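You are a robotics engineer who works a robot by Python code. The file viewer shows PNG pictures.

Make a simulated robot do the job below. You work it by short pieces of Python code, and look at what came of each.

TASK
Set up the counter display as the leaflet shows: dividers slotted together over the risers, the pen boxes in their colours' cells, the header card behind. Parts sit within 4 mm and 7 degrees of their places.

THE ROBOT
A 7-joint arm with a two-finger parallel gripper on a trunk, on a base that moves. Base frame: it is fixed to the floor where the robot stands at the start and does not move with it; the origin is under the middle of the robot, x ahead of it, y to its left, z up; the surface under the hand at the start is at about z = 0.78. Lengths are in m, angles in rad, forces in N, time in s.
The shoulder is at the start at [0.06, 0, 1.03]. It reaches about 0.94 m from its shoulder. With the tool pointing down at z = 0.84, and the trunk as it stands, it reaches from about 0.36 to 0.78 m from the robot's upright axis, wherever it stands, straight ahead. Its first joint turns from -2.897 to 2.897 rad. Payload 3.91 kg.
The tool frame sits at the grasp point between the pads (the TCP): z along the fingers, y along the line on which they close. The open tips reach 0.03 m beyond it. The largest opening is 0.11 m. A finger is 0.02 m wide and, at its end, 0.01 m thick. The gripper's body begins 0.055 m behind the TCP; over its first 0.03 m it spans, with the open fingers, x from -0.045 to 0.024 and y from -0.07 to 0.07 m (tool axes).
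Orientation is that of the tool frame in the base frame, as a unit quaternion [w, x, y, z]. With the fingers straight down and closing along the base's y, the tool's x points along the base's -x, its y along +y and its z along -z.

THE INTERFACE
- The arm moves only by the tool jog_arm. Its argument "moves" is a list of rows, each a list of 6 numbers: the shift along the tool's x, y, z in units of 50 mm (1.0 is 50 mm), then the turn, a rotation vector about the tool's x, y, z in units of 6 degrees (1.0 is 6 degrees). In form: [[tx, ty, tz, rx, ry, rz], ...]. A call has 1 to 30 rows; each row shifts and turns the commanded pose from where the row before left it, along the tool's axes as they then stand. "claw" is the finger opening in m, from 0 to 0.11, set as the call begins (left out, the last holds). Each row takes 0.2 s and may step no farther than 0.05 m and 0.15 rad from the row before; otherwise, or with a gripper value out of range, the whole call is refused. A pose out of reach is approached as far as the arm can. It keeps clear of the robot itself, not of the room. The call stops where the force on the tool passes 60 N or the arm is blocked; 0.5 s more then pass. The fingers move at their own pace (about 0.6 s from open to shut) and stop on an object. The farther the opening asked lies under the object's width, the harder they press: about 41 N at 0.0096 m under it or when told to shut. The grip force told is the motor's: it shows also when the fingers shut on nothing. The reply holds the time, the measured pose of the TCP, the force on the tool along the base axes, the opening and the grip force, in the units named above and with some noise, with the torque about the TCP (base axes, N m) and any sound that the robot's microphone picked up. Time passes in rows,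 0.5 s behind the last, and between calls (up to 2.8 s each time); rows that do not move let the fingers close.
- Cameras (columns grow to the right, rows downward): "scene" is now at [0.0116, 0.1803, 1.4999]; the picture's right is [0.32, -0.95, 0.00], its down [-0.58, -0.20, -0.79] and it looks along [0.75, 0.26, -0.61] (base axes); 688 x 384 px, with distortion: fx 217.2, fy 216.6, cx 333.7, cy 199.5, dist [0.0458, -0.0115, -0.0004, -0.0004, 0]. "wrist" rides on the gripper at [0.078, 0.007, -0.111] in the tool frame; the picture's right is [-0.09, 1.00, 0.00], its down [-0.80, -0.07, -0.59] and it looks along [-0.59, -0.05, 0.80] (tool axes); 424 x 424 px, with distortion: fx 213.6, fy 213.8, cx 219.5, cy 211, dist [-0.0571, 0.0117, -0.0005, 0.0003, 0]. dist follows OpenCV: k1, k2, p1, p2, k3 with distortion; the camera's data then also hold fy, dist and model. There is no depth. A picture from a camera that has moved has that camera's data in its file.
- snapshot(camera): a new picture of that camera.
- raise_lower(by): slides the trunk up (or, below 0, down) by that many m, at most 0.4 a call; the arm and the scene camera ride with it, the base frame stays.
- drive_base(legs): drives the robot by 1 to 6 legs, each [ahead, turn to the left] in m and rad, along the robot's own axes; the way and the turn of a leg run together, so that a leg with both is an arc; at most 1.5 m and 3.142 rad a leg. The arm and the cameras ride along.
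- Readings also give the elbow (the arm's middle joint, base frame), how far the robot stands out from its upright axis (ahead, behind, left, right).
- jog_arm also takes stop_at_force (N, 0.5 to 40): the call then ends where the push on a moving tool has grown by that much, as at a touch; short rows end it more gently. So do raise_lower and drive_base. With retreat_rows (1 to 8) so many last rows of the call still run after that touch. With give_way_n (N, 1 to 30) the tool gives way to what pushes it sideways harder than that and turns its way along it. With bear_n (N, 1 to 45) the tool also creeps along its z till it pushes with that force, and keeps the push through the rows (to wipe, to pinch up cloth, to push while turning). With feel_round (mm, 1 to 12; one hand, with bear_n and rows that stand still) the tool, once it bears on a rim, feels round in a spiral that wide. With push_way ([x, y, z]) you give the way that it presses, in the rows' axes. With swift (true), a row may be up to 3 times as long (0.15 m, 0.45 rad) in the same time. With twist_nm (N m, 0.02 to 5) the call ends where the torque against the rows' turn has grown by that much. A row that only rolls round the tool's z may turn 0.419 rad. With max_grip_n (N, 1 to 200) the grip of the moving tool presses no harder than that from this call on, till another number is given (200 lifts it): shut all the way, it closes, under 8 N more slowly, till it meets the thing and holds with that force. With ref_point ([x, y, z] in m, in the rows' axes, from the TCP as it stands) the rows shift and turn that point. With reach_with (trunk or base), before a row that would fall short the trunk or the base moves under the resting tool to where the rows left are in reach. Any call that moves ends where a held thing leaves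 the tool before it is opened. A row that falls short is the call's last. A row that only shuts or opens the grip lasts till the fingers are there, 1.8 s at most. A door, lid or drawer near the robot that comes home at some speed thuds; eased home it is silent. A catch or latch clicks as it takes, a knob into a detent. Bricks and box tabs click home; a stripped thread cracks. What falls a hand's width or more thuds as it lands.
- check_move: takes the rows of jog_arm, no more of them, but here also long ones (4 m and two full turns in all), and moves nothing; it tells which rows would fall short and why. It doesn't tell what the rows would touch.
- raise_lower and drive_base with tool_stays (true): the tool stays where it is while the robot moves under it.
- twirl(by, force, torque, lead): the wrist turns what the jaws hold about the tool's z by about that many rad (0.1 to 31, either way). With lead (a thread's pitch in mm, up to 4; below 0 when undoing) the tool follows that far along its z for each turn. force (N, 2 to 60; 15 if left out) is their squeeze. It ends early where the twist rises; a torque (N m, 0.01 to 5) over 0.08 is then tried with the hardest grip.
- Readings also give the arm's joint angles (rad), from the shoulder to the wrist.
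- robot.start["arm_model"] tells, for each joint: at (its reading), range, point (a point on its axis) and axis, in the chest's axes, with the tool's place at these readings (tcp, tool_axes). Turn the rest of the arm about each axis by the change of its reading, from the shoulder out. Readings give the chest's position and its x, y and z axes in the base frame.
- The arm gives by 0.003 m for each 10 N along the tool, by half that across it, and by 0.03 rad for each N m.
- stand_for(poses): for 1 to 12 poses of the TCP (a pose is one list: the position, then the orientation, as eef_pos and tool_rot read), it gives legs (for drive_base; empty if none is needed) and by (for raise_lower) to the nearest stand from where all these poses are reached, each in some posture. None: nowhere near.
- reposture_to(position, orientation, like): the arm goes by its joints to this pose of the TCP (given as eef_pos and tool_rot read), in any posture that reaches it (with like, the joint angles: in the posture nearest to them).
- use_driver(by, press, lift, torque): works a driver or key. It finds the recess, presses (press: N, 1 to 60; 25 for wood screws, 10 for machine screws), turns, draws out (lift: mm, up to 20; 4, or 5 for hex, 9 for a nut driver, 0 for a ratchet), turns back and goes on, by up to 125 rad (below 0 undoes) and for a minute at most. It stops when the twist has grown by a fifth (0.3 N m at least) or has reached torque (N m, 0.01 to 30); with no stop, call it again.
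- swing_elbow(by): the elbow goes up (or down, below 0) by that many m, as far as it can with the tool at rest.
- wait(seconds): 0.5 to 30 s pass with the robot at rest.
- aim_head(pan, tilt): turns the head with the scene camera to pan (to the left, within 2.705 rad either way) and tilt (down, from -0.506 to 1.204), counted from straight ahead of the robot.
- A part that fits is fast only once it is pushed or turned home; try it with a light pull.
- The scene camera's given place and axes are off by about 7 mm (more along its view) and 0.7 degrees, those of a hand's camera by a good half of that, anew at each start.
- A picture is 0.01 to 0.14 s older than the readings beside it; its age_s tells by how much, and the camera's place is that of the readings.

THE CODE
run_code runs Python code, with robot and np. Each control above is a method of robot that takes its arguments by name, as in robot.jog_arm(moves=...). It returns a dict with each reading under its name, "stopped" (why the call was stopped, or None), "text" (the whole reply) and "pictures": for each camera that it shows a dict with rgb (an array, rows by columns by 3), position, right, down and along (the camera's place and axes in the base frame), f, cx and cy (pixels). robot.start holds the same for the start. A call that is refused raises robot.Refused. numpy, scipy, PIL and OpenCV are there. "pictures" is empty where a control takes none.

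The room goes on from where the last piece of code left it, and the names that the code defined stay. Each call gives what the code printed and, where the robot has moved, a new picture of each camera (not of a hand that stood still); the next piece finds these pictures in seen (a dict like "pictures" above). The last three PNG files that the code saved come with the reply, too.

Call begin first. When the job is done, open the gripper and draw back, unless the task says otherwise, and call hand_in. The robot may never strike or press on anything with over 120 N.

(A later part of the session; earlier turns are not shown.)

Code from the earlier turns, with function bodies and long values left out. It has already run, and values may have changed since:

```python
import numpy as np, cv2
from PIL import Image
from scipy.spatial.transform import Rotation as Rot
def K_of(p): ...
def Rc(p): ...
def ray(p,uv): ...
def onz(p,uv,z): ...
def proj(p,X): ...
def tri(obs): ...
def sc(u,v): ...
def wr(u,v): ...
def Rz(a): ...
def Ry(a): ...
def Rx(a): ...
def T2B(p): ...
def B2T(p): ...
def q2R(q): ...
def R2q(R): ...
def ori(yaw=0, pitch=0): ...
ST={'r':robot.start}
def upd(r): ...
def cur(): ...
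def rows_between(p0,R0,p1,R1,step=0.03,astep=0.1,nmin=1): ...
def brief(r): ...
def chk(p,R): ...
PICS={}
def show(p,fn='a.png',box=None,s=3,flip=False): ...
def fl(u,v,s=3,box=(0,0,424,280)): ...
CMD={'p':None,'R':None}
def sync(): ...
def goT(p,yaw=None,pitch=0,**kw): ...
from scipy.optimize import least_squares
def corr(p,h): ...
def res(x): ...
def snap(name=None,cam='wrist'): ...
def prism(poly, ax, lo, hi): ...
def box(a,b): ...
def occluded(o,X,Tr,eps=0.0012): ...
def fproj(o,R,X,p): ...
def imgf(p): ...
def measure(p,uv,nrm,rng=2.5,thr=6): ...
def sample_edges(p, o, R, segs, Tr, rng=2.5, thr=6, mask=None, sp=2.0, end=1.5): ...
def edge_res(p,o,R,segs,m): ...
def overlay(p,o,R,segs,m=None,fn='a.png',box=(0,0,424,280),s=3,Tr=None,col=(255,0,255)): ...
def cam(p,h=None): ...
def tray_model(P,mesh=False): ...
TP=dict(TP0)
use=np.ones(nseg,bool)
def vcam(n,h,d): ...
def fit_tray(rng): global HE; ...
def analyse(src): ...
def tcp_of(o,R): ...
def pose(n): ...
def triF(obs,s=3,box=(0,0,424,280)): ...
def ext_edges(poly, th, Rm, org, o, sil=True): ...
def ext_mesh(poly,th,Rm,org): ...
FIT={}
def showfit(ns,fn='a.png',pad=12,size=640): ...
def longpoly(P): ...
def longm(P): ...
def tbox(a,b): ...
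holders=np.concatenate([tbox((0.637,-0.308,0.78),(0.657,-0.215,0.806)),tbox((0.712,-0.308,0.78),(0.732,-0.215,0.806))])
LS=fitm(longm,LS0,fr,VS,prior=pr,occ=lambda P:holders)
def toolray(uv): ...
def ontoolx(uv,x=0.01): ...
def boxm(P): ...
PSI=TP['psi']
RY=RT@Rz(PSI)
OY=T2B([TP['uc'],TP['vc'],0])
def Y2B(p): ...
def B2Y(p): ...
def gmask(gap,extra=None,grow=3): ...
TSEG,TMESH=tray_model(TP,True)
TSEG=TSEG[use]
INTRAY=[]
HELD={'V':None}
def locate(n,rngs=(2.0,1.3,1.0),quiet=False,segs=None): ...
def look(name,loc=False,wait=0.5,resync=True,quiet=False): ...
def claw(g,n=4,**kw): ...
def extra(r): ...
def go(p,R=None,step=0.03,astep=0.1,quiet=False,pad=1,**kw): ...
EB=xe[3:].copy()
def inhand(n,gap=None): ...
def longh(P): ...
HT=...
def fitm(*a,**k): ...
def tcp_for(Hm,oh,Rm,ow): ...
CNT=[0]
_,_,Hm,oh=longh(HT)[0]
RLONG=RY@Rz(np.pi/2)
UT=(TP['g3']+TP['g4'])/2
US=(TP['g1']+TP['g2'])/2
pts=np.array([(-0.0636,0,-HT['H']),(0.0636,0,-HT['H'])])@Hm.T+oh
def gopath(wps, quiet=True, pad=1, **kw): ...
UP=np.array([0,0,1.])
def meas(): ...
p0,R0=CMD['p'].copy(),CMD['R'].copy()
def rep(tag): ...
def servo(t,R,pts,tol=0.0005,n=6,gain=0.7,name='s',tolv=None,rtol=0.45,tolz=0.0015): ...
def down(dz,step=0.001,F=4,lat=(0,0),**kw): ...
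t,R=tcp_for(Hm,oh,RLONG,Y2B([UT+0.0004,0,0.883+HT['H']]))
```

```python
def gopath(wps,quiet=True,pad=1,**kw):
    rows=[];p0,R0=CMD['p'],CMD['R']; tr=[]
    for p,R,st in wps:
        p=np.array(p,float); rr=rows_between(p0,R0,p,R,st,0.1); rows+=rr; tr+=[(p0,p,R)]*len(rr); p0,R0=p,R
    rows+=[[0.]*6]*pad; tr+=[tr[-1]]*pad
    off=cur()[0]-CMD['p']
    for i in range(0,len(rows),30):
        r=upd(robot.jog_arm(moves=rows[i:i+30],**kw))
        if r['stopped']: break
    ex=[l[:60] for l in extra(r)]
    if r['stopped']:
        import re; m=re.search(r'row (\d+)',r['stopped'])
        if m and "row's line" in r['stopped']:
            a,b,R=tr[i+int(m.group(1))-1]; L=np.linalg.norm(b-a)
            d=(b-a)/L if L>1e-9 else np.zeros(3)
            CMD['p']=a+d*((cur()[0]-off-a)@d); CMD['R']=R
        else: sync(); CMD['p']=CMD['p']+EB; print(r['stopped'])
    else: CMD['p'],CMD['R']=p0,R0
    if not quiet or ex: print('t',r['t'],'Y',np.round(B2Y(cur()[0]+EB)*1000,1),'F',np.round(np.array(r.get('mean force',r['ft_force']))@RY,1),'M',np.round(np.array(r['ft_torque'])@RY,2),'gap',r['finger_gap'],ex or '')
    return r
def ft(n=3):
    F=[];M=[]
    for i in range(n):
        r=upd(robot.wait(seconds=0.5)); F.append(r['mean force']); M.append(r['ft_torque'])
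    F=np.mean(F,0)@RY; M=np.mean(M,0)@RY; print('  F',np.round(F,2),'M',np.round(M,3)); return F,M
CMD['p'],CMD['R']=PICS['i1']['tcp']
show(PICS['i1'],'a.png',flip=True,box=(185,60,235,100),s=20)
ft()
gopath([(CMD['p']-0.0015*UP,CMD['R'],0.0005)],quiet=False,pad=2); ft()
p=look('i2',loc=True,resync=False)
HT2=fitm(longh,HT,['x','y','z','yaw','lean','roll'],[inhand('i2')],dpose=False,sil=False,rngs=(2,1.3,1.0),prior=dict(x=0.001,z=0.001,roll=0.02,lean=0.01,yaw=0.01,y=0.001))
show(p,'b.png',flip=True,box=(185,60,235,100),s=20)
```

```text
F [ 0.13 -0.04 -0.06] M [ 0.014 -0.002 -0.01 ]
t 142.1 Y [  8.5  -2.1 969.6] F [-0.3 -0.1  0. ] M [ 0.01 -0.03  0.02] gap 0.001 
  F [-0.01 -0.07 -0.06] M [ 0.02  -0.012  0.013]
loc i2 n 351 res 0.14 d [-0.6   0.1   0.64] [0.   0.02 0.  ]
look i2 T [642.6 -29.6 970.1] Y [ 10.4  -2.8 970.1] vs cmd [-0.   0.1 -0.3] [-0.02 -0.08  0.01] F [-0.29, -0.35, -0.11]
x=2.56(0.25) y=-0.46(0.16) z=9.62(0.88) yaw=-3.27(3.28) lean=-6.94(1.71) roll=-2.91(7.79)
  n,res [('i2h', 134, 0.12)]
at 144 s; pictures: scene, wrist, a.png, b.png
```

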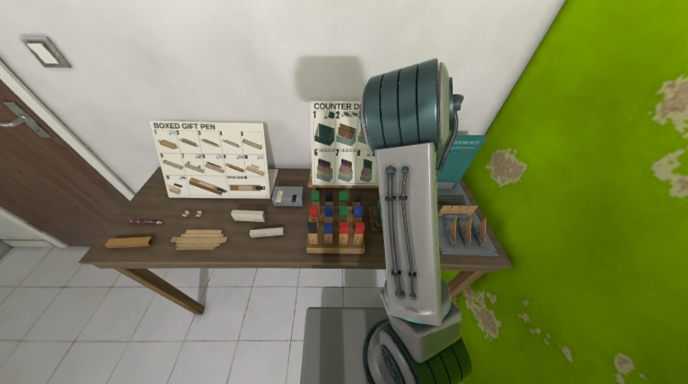

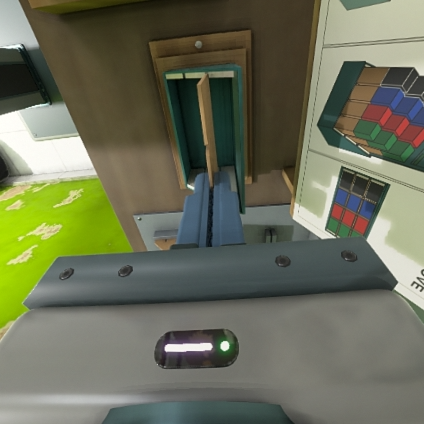

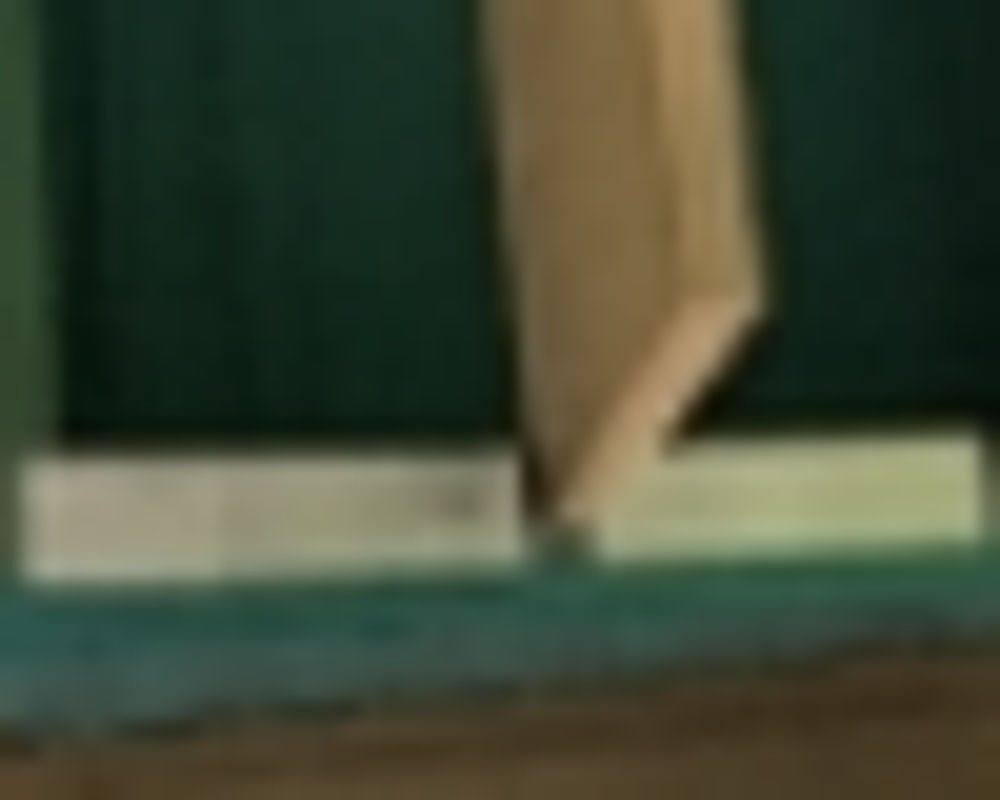

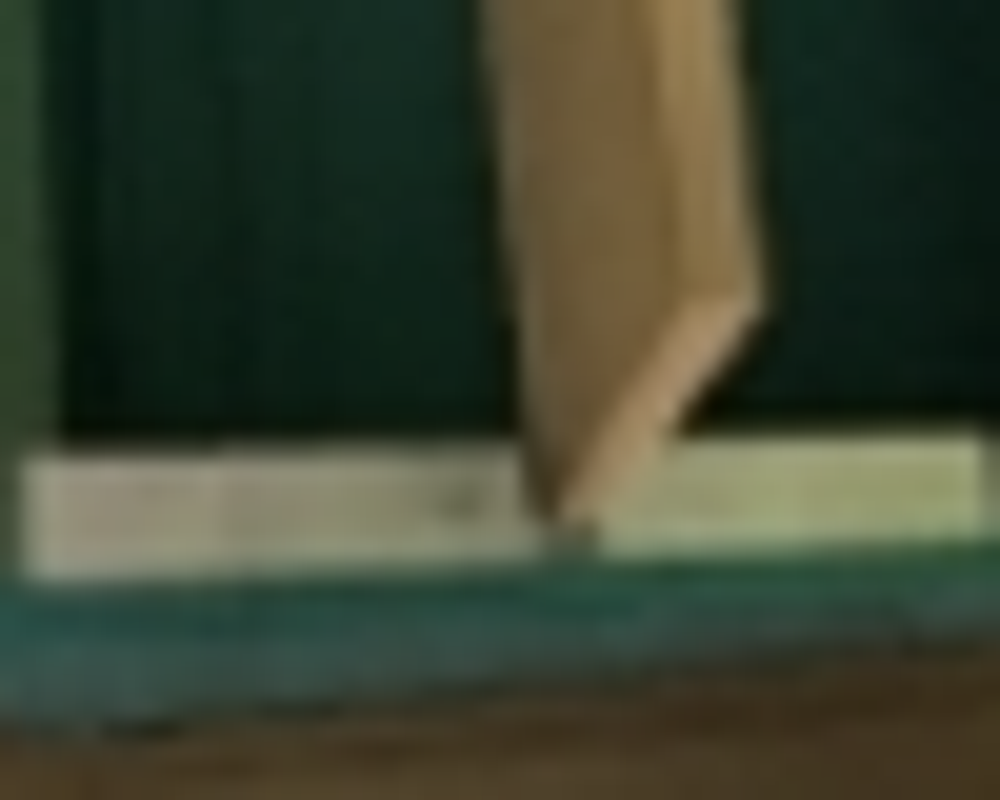

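```python
r=down(0.02,step=0.002,F=5); ft(2)
if not r['stopped']:
    r=down(0.055,step=0.003,F=5,lat=(-0.0003,0)); ft(2)
p=look('i3',loc=True,resync=False); tm,Rm=p['tcp']; print(np.round(B2Y(pts@Rm.T+tm)*1000,2)); show(p,'a.png',flip=True,box=(100,0,330,250),s=5)
```

```text
t 146.9 Y [  9.5  -4.3 950.7] F [-0.   0.1 -0.3] M [ 0.01 -0.    0.04] gap 0.001 
  F [ 0.17  0.03 -0.03] M [ 0.007  0.003 -0.02 ]
t 152.5 Y [  8.9  -3.6 894.1] F [0. 0. 0.] M [0.   0.01 0.01] gap 0.001 
  F [ 0.28 -0.11  0.  ] M [-0.029 -0.004 -0.015]
loc i3 n 388 res 0.24 d [ 0.45 -0.34  0.07] [-0.09  0.08  0.01]
look i3 T [642.3 -29.8 895. ] Y [ 10.1  -2.9 895. ] vs cmd [-0.  -0.1 -0.4] [-0.1   0.04  0.01] F [-0.13, 0.14, 0.13]
[[  8.98 -64.02 798.13]
 [  8.89  63.18 798.05]]
at 154 s; pictures: scene, wrist, a.png
```

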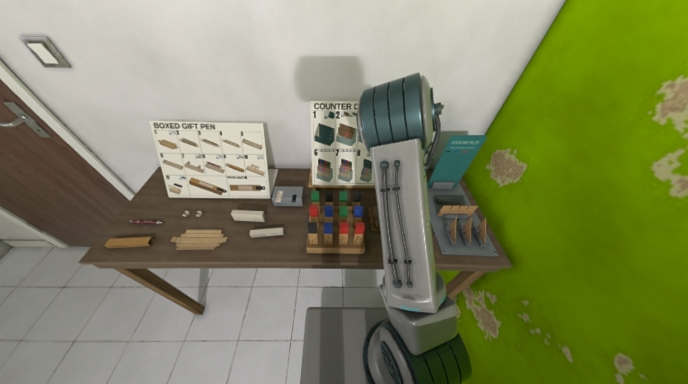

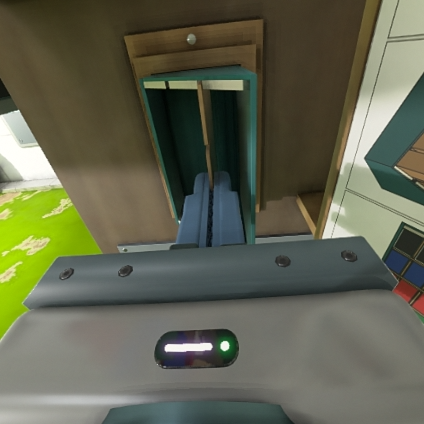

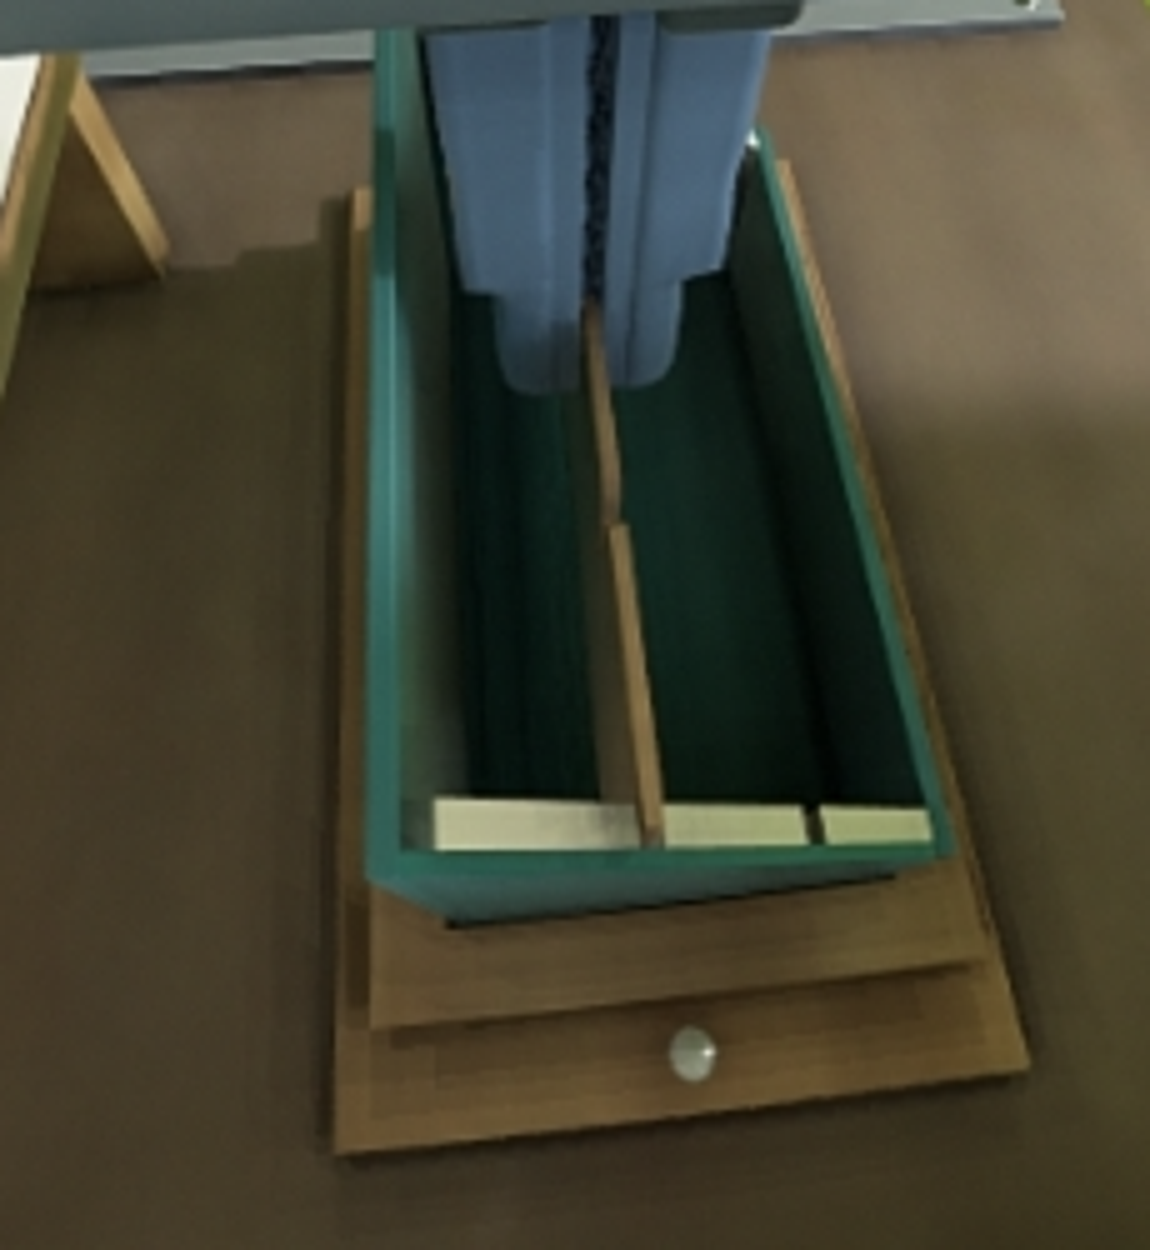

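```python
r=down(0.014,step=0.001,F=4); ft(2)
p=look('i4',loc=True,resync=False); tm,Rm=p['tcp']; print(np.round(B2Y(pts@Rm.T+tm)*1000,2))
if r['stopped'] and B2Y(pts@Rm.T+tm)[:,2].max()<0.791:
    claw(0.010); HELD['V']=None
    gopath([(CMD['p']+0.03*UP,CMD['R'],0.005),(CMD['p']+0.07*UP,CMD['R'],0.02)],quiet=False)
    claw(0.06)
    p=look('i5',loc=True); show(p,'a.png',flip=True,box=(100,0,330,250),s=5)
```

```text
t 157.1 Y [  8.1  -3.9 886.3] F [-0.4  0.4  1.3] M [ 0.05 -0.01  0.  ] gap 0.001 ['stopped in row 13: the force on the tool changed by as much ']
  F [ 0.   -0.23  0.63] M [ 0.012 -0.01   0.015]
loc i4 n 404 res 0.28 d [ 0.9  -0.14  0.29] [-0.1   0.09 -0.01]
look i4 T [642.1 -29.9 885.6] Y [ 10.   -3.  885.6] vs cmd [-0.2 -0.2 -1.7] [-0.11  0.03  0.02] F [-0.1, 0.01, 0.34]
[[  8.85 -64.14 788.77]
 [  8.76  63.06 788.66]]
claw 0.01 gap 0.0104 gf 0.0 F [ 0.1 -0.1  0.1] None []
t 162.0 Y [  8.2  -4.2 954.6] F [-0.7 -0.   0.3] M [-0.   -0.01 -0.04] gap 0.0104 
claw 0.06 gap 0.0598 gf 0.0 F [ 0.3  0.  -0.1] None []
loc i5 n 460 res 0.17 d [ 0.06  0.35 -0.02] [-0.02  0.06 -0.01]
look i5 T [641.7 -30.2 954.6] Y [  9.5  -3.4 954.6] vs cmd [-0.6 -0.5 -2.7] [-0.04  0.    0.07] F [0.41, -0.06, 0.04]
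at 164 s; pictures: scene, wrist, a.png
```

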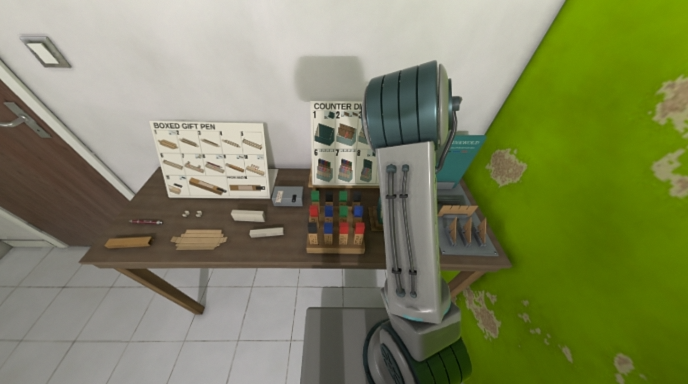

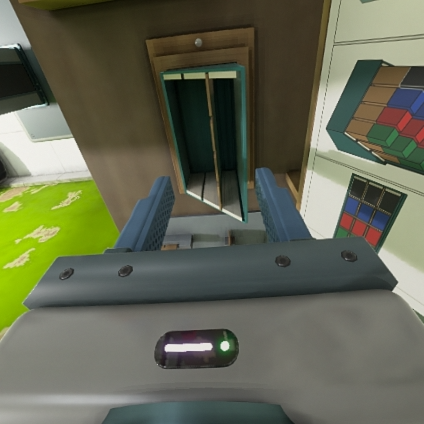

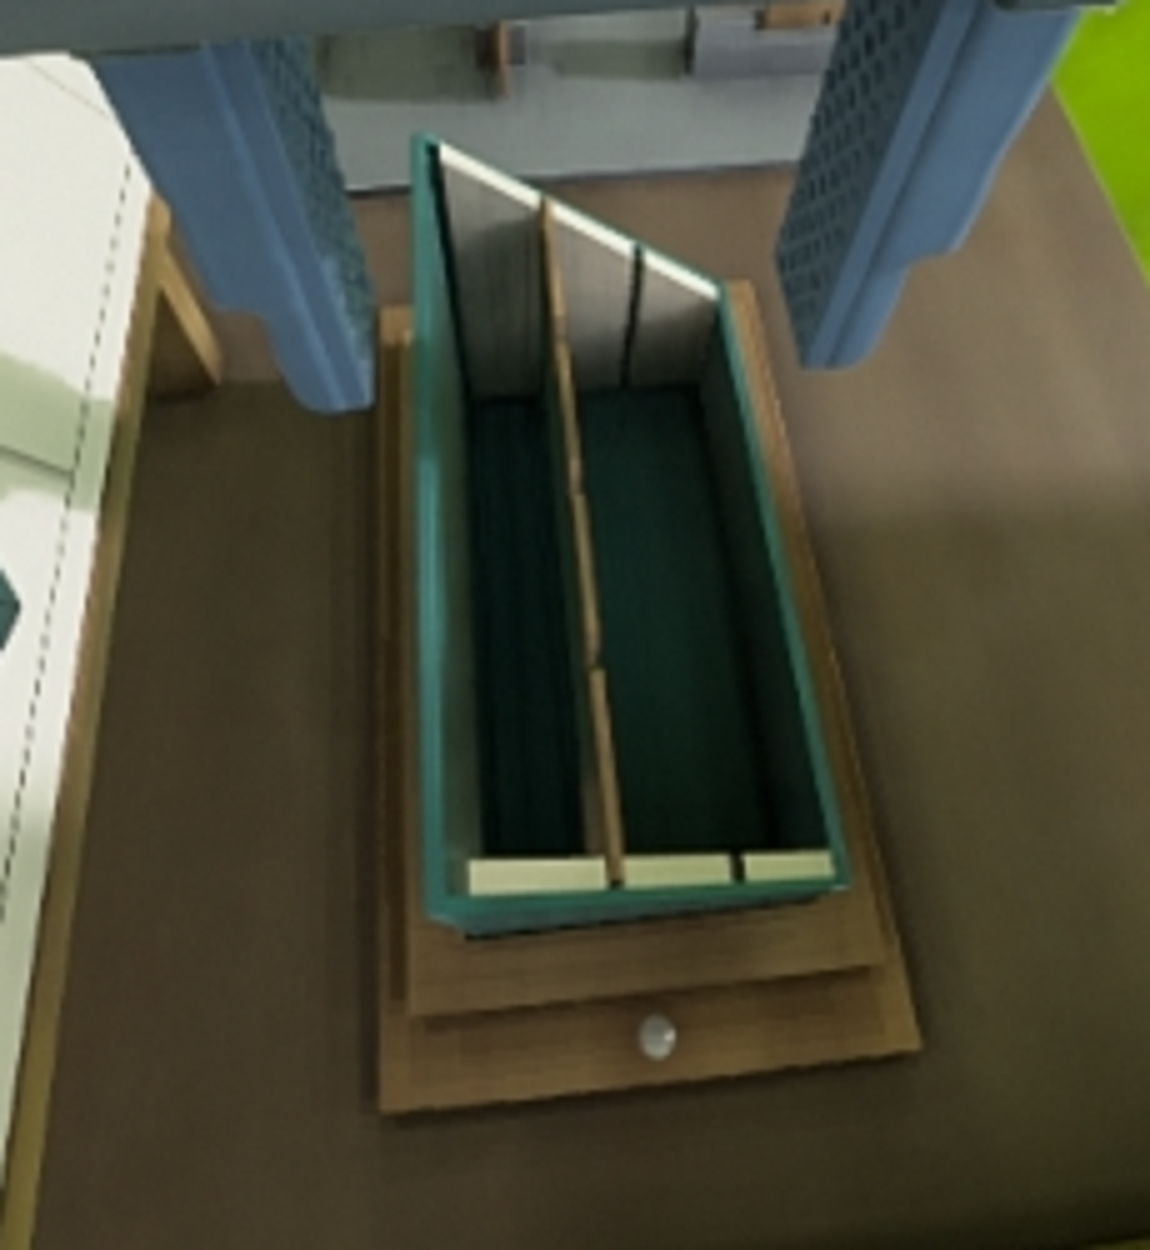

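```python
TSall=tray_model(TP); isnest=np.zeros(len(TSall),bool); isnest[[22,45,48,49]]=True; NEST=isnest[use]
TRAYD=np.zeros(3)  # nest offset seen in the tray's frame (du,dv,dpsi)
def locate(n,rngs=(2.0,1.3,1.0),quiet=False):
    p=PICS[n]; o0,R0=cam(p); d=np.r_[np.zeros(6),TRAYD]; Tr=np.concatenate([TMESH]+INTRAY)
    vc=lambda d:(o0+d[:3],Rot.from_rotvec(d[3:6]).as_matrix()@R0)
    def sg(d):
        S_=TSEG.copy(); S_[NEST]=(S_[NEST]-OY)@Rz(d[8]).T+OY+RY@[d[6],d[7],0]; return S_
    for rng in rngs:
        m=sample_edges(p,*vc(d),sg(d),Tr,rng=rng,thr=5)
        def f(x):
            e=edge_res(p,*vc(x),sg(x),m)/max(0.3,rng/4)
            return np.r_[0.4*np.sign(e)*np.sqrt(np.log1p(e*e)),(x[:3]-RY@[x[6],x[7],0])/0.0005,x[3:6]/np.array([.0008,.0008,.0012]),(x[6:]-TRAYD)/np.array([.0003,.0003,.002])]
        s=least_squares(f,d,x_scale=0.001); d=s.x
    p['loc']=vc(d); p['nest']=d[6:]; FIT[n]=(p,*vc(d),sg(d),m)
    if not quiet: print('loc',n,'n',len(m[0]),'res',round(float(np.median(abs(edge_res(p,*vc(d),sg(d),m)))),2),'d',np.round(B2T(d[:3])*1000,2),np.round(np.degrees(B2T(d[3:6])),2),'nest',np.round(d[6:]*1000,2))
def ybox(a,b): return box(a,b)@RY.T+OY
INTRAY.append(ybox((UT-0.001,-0.0636,0.7885),(UT+0.001,0.0636,0.876)))
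for n in('t5','t7','g5','i4','i5'): locate(n)
goT([0.645,-0.10,0.96],-np.pi/2+PSI,claw=0.024,quiet=True)
goT([LS['u'],LS['v'],0.94],quiet=True)
goT([LS['u'],LS['v'],0.90],quiet=True)
p=look('g6',resync=False)
LS.update(H=0.0654,w=0.0636,th=0.002,sd=0.0215)
LS1=fitm(longm,LS,['u','v','yaw','lean'],['g6'],occ=lambda P:holders,dpose=False,sil=False,rngs=(2,1.3),prior=dict(lean=0.005)); showfit(['g6'],'a.png',size=900)
```

```text
loc t5 n 359 res 0.1 d [ 0.49 -0.22  0.12] [ 0.   -0.02  0.01] nest [-0.04 -0.   -0.84]
loc t7 n 361 res 0.1 d [-0.77 -0.44 -0.03] [-0.01  0.01  0.03] nest [-0.13 -0.05 -0.53]
loc g5 n 313 res 0.14 d [-0.32  0.65 -0.43] [ 0.05 -0.01 -0.01] nest [-0.21 -0.06 -0.37]
loc i4 n 404 res 0.13 d [ 0.84 -0.22  0.44] [-0.03  0.01 -0.01] nest [ 0.45  0.44 -0.19]
loc i5 n 447 res 0.13 d [0.07 0.35 0.14] [ 0.01  0.03 -0.04] nest [ 0.22  0.3  -0.43]
look g6 T [ 647.4 -263.3  900.9] Y [  13.9 -236.5  900.9] vs cmd [ 0.4 -1.3  0.9] [-0.    0.07 -0.17] F [0.06, 0.15, -0.39]
u=646.73(0.10) v=-268.27(1.28) yaw=5.53(2.40) lean=6.10(4.40)
  n,res [('g6', 132, 0.4)]
at 168 s; pictures: scene, wrist, a.png
```

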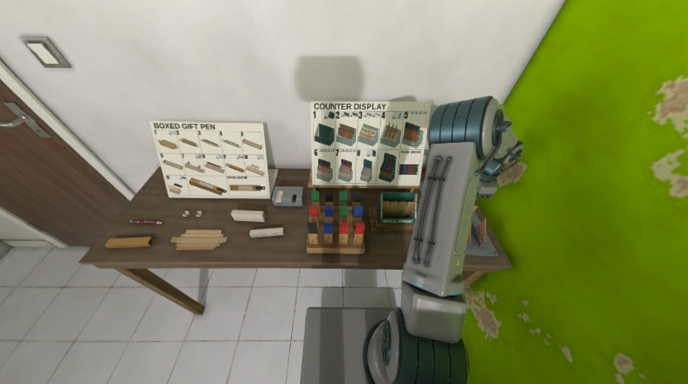

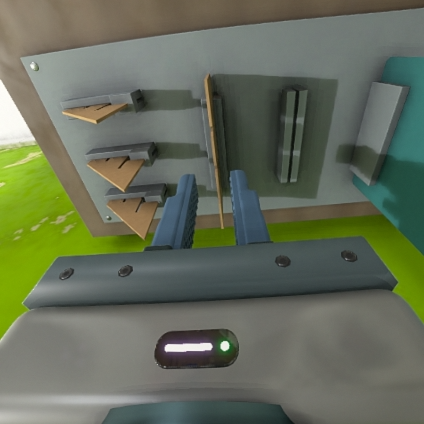

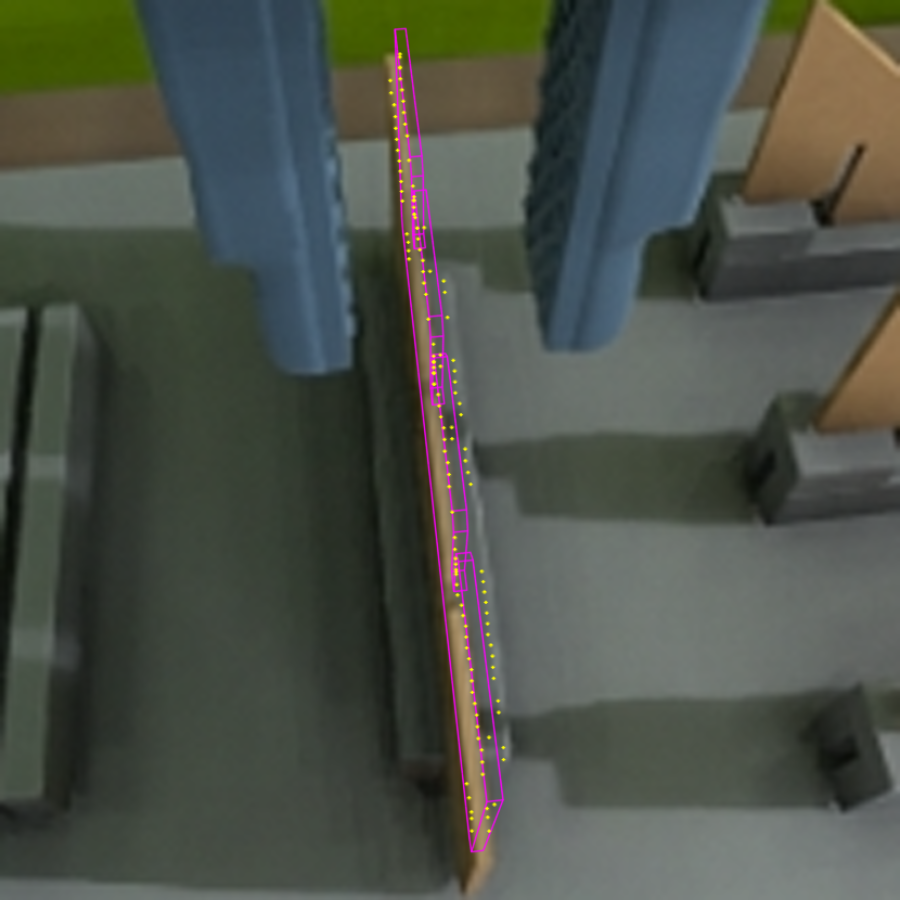

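```python
L_=dict(LS);L_.update(u=0.6485)
LS1=fitm(longm,L_,['u','v','yaw','lean'],['g6'],occ=lambda P:holders,dpose=False,sil=False,rngs=(1.3,1.0),prior=dict(lean=0.005,v=0.001)); showfit(['g6'],'a.png',size=900)
tm=B2T(PICS['g6']['tcp'][0]); print(tm)
du=LS1['u']-tm[0]; dv=LS1['v']-tm[1]; print(du,dv)
if abs(du)<0.003 and abs(dv)<0.003:
    gopath([(CMD['p']+T2B([du,dv,0.8514+0.03-0.018-tm[2]]),CMD['R'],0.005)],quiet=False,stop_at_force=5)
    look('g7',resync=False)
    claw(0.0,n=7,max_grip_n=25)
    gopath([(CMD['p']+0.03*UP,CMD['R'],0.005)],quiet=False,stop_at_force=10)
    gopath([(CMD['p']+0.04*UP,CMD['R'],0.02)],quiet=False)
    p=look('g8',resync=False); show(p,'b.png',flip=True,box=(130,20,300,260),s=4)
```

```text
u=648.74(0.07) v=-261.67(0.50) yaw=4.60(1.60) lean=3.38(3.49)
  n,res [('g6', 160, 0.14)]
[ 0.6474 -0.2633  0.9009]
0.0013189672114047868 0.0016543937324464686
t 170.4 Y [  14.  -234.8  864.2] F [-0.5  0.9  0.3] M [-0.   -0.01  0.  ] gap 0.0238 
look g7 T [ 648.6 -259.2  864.2] Y [  15.1 -232.4  864.2] vs cmd [0.3 1.1 1.7] [-0.07 -0.1  -0.06] F [0.16, 0.14, -0.17]
claw 0.0 gap 0.0013 gf 24.9 F [-0.5  0.1  0.2] None []
t 174.9 Y [  13.3 -233.8  894. ] F [ 0.2  0.2 -0.2] M [-0.02  0.01  0.  ] gap 0.0013 
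t 175.9 Y [  13.9 -232.6  935.2] F [ 0.9  0.1 -0.9] M [ 0.03 -0.01 -0.02] gap 0.0013 
look g8 T [ 648.3 -260.2  936.1] Y [  14.8 -233.4  936.1] vs cmd [-0.   0.2  3.5] [-0.01 -0.09 -0.1 ] F [-0.38, 0.13, -0.06]
at 176 s; pictures: scene, wrist, a.png, b.png
```

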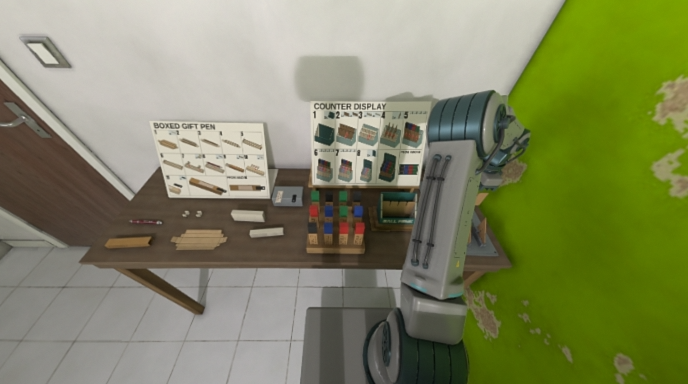

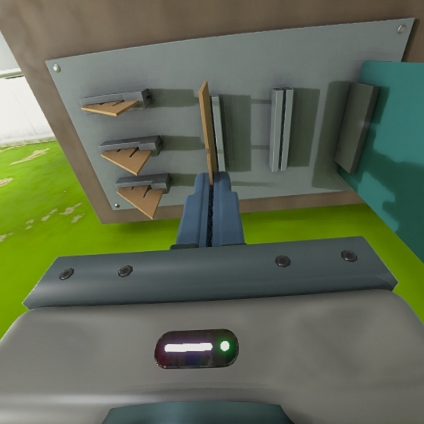

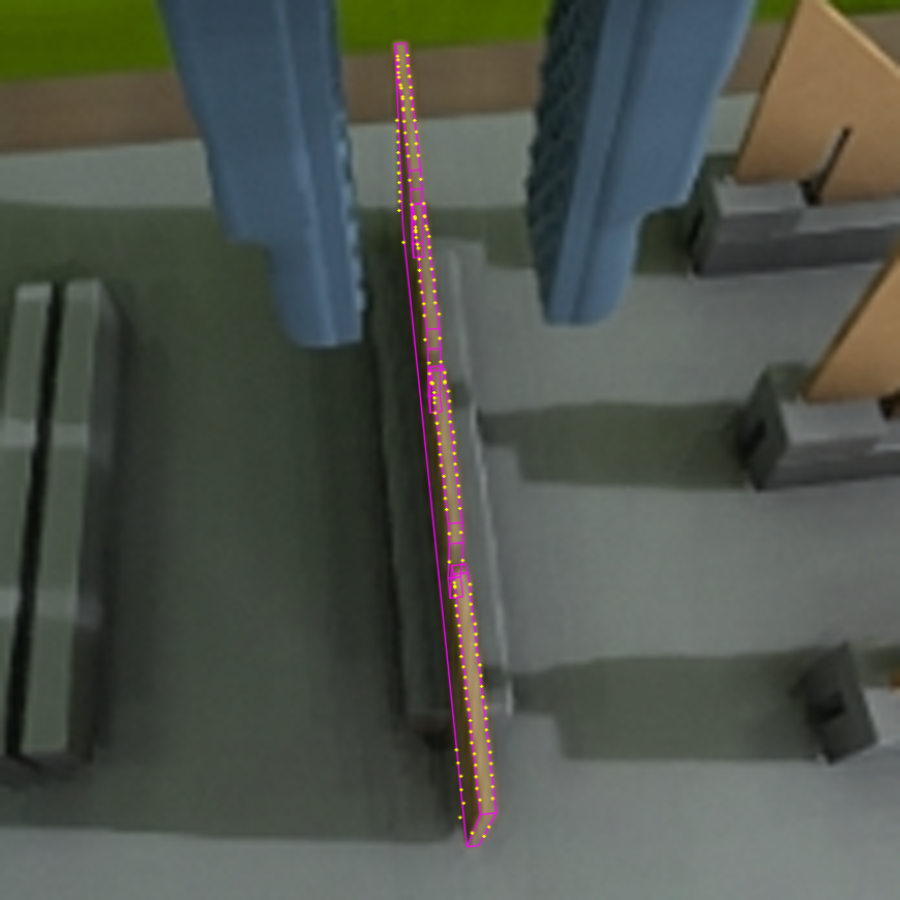

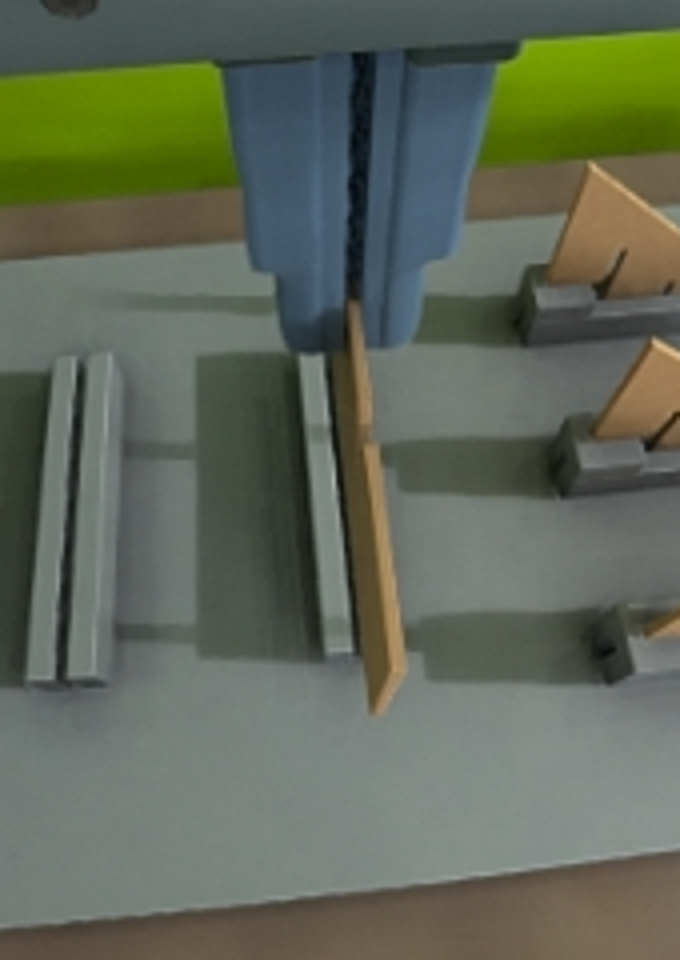

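```python
CMD['p']=CMD['p']+[0,0,0.002]
goT([0.635,-0.22,0.985],quiet=True)
go(Y2B([US,0,0.965]),quiet=True)
HS0=dict(LS); HS0.update(x=-0.0015,y=-0.0004,z=0.0128,yaw=-0.002,lean=-0.005,roll=0)
HELD['V']=[ext_edges(*longh(HS0)[0],None).reshape(-1,3)]
p=look('g9',loc=True)
HS=fitm(longh,HS0,['x','y','z','yaw','lean','roll'],[inhand('g8'),inhand('g9')],dpose=False,sil=False,rngs=(1.5,1.2,1.0),prior=dict(x=0.0015,z=0.001,roll=0.006,lean=0.01,yaw=0.01,y=0.001)); showfit(['g8h','g9h'],'a.png',size=700)
_,_,Hm,oh=longh(HS)[0]
pts=np.array([(-0.0636,0,-HS['H']),(0.0636,0,-HS['H'])])@Hm.T+oh
t,R=tcp_for(Hm,oh,RLONG,Y2B([US+0.0004,0,0.862+HS['H']]))
go(t,R,step=0.01,quiet=True)
nm=servo(t,R,pts)
show(PICS[nm],'b.png',flip=True,box=(140,20,290,240),s=5)
```

```text
loc g9 n 312 res 0.12 d [0.12 0.25 0.68] [-0.02  0.03  0.01] nest [ 0.39  0.31 -0.7 ]
look g9 T [618.6 -25.2 963.7] Y [-13.5   1.8 963.7] vs cmd [-0.7  1.8 -1.3] [-0.11 -0.07 -0.14] F [0.28, -0.28, -0.02]
x=-0.94(0.21) y=-0.47(0.13) z=12.84(0.84) yaw=-3.30(2.61) lean=-8.71(1.63) roll=-1.14(5.03)
  n,res [('g8h', 119, 0.14), ('g9h', 117, 0.11)]
s30 e mm [[0.11, -0.2, 0.48], [-0.28, -0.2, 0.22]] rot deg [-0.12 -0.05  0.18] n 337
at 181 s; pictures: scene, wrist, a.png, b.png
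```

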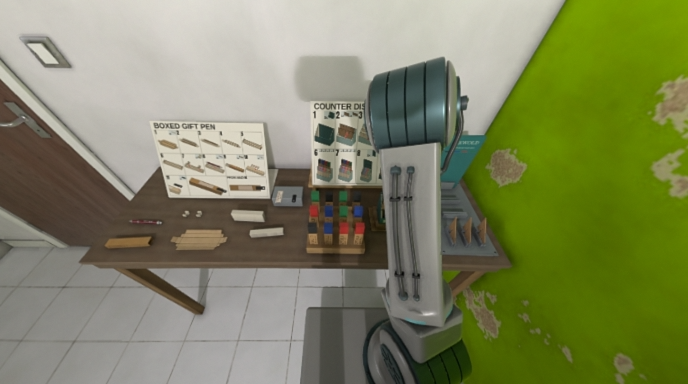

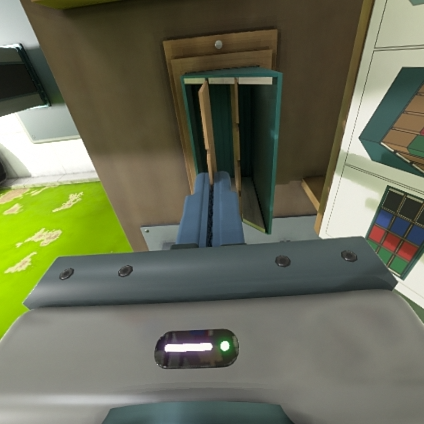

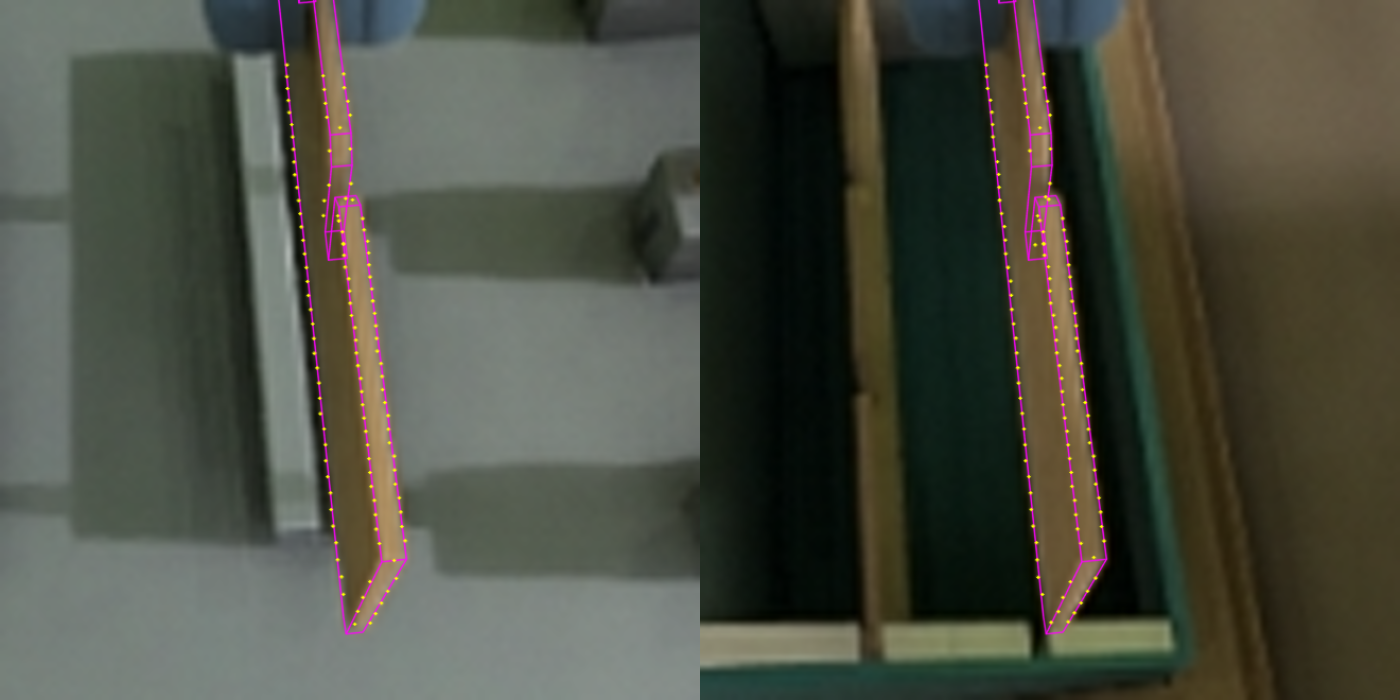

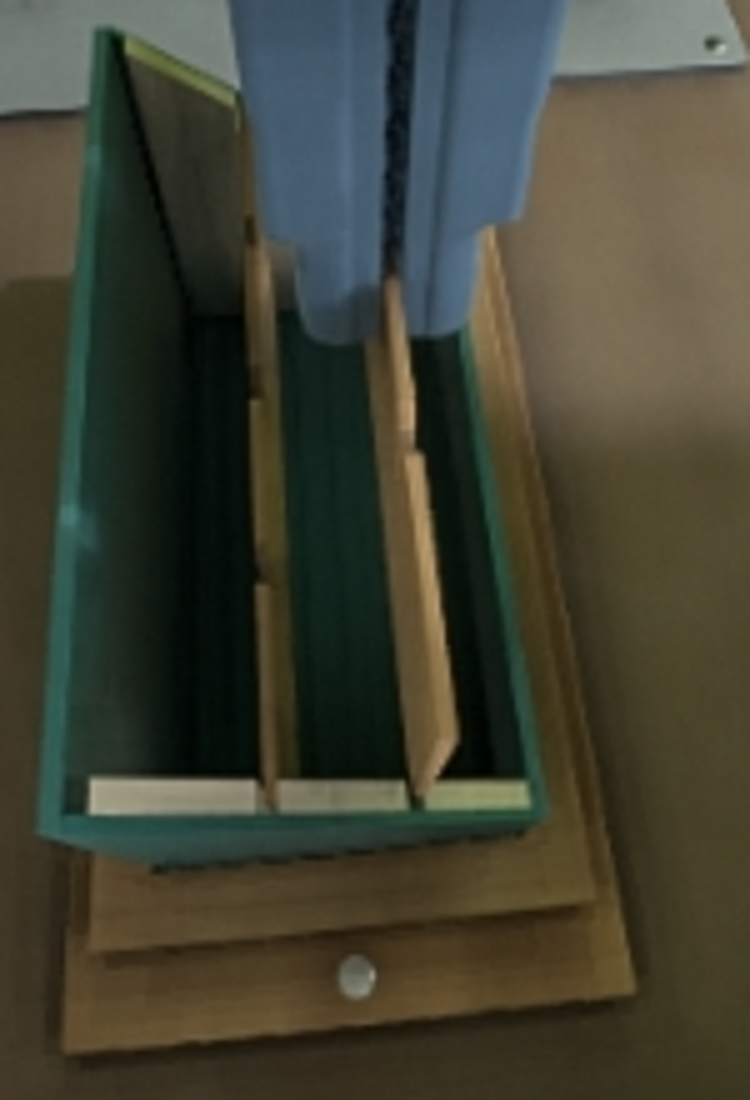

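```python
def where(tag='w'):
    CNT[0]+=1; p=look('%s%d'%(tag,CNT[0]),loc=True,resync=False,quiet=True,wait=0); tm,Rm=p['tcp']; X=B2Y(pts@Rm.T+tm); print('  pts',np.round(X*1000,1).tolist(),'nest',np.round(p['nest']*1000,2)); ST['last']=p; return X
r=down(0.014,step=0.001,F=4); ft(1); X=where()
if not r['stopped']:
    r=down(0.05,step=0.003,F=5); ft(1); X=where()
    if not r['stopped']:
        r=down(X[:,2].mean()-0.7885+0.004,step=0.001,F=4); ft(1); X=where()
show(ST['last'],'a.png',flip=True,box=(100,0,330,250),s=4)
```

```text
t 184.6 Y [-12.9  -0.2 928.6] F [ 0.5 -0.4  1.1] M [0.01 0.01 0.  ] gap 0.0013 ['stopped in row 13: the force on the tool changed by as much ']
  F [0.04 0.03 0.35] M [ 0.028  0.042 -0.02 ]
  pts [[-12.8, -64.8, 851.3], [-13.2, 62.4, 851.3]] nest [-0.39 -0.05  0.4 ]
at 185 s; pictures: scene, wrist, a.png
```

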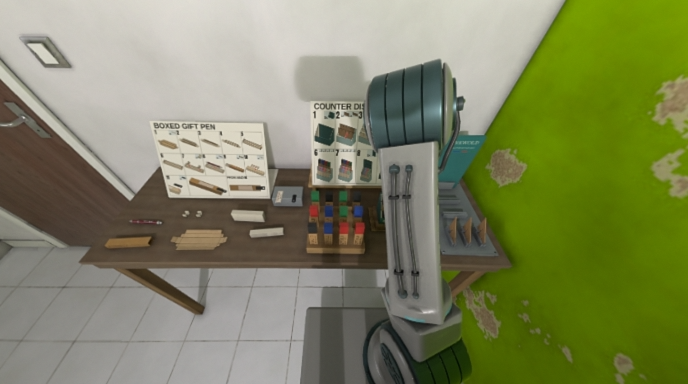

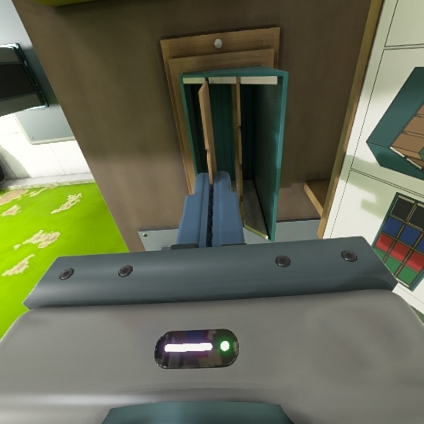

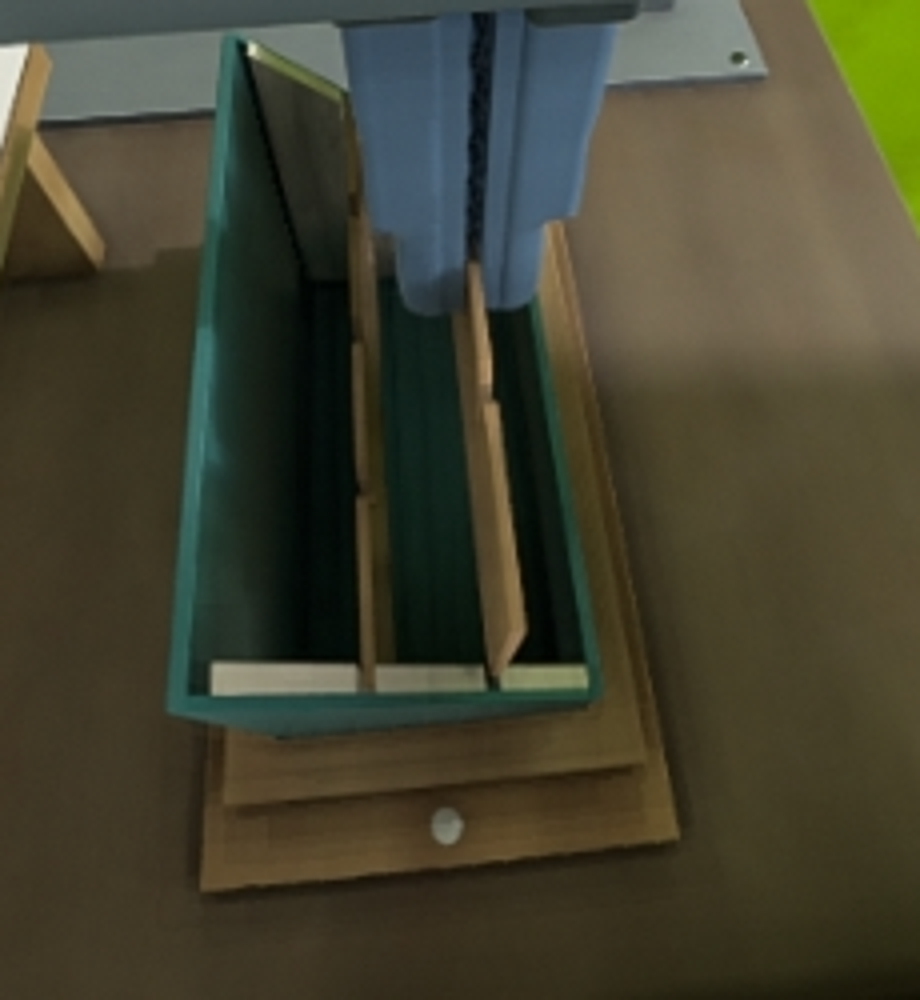

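```python
nm=[k for k in PICS if PICS[k] is ST['last']][0]
HS2=fitm(longh,HS,['x','y','z','yaw','lean','roll'],[inhand(nm)],dpose=False,sil=False,rngs=(3,2,1.2,1.0),prior=dict(x=0.003,z=0.002,roll=0.05,lean=0.01,yaw=0.01,y=0.001))
showfit([nm+'h'],'a.png',size=900)
bx=(180,60,240,180)
Image.fromarray(np.hstack([cv2.resize(PICS[k]['rgb'][bx[1]:bx[3],bx[0]:bx[2]][::-1,::-1],None,fx=9,fy=9,interpolation=cv2.INTER_CUBIC) for k in('s30',nm)])).save('b.png')
```

```text
x=-1.02(0.34) y=-0.47(0.20) z=12.78(1.58) yaw=-4.98(3.65) lean=-6.54(2.24) roll=-1.61(11.74)
  n,res [('w31h', 118, 0.1)]
at 185 s; pictures: a.png, b.png
```

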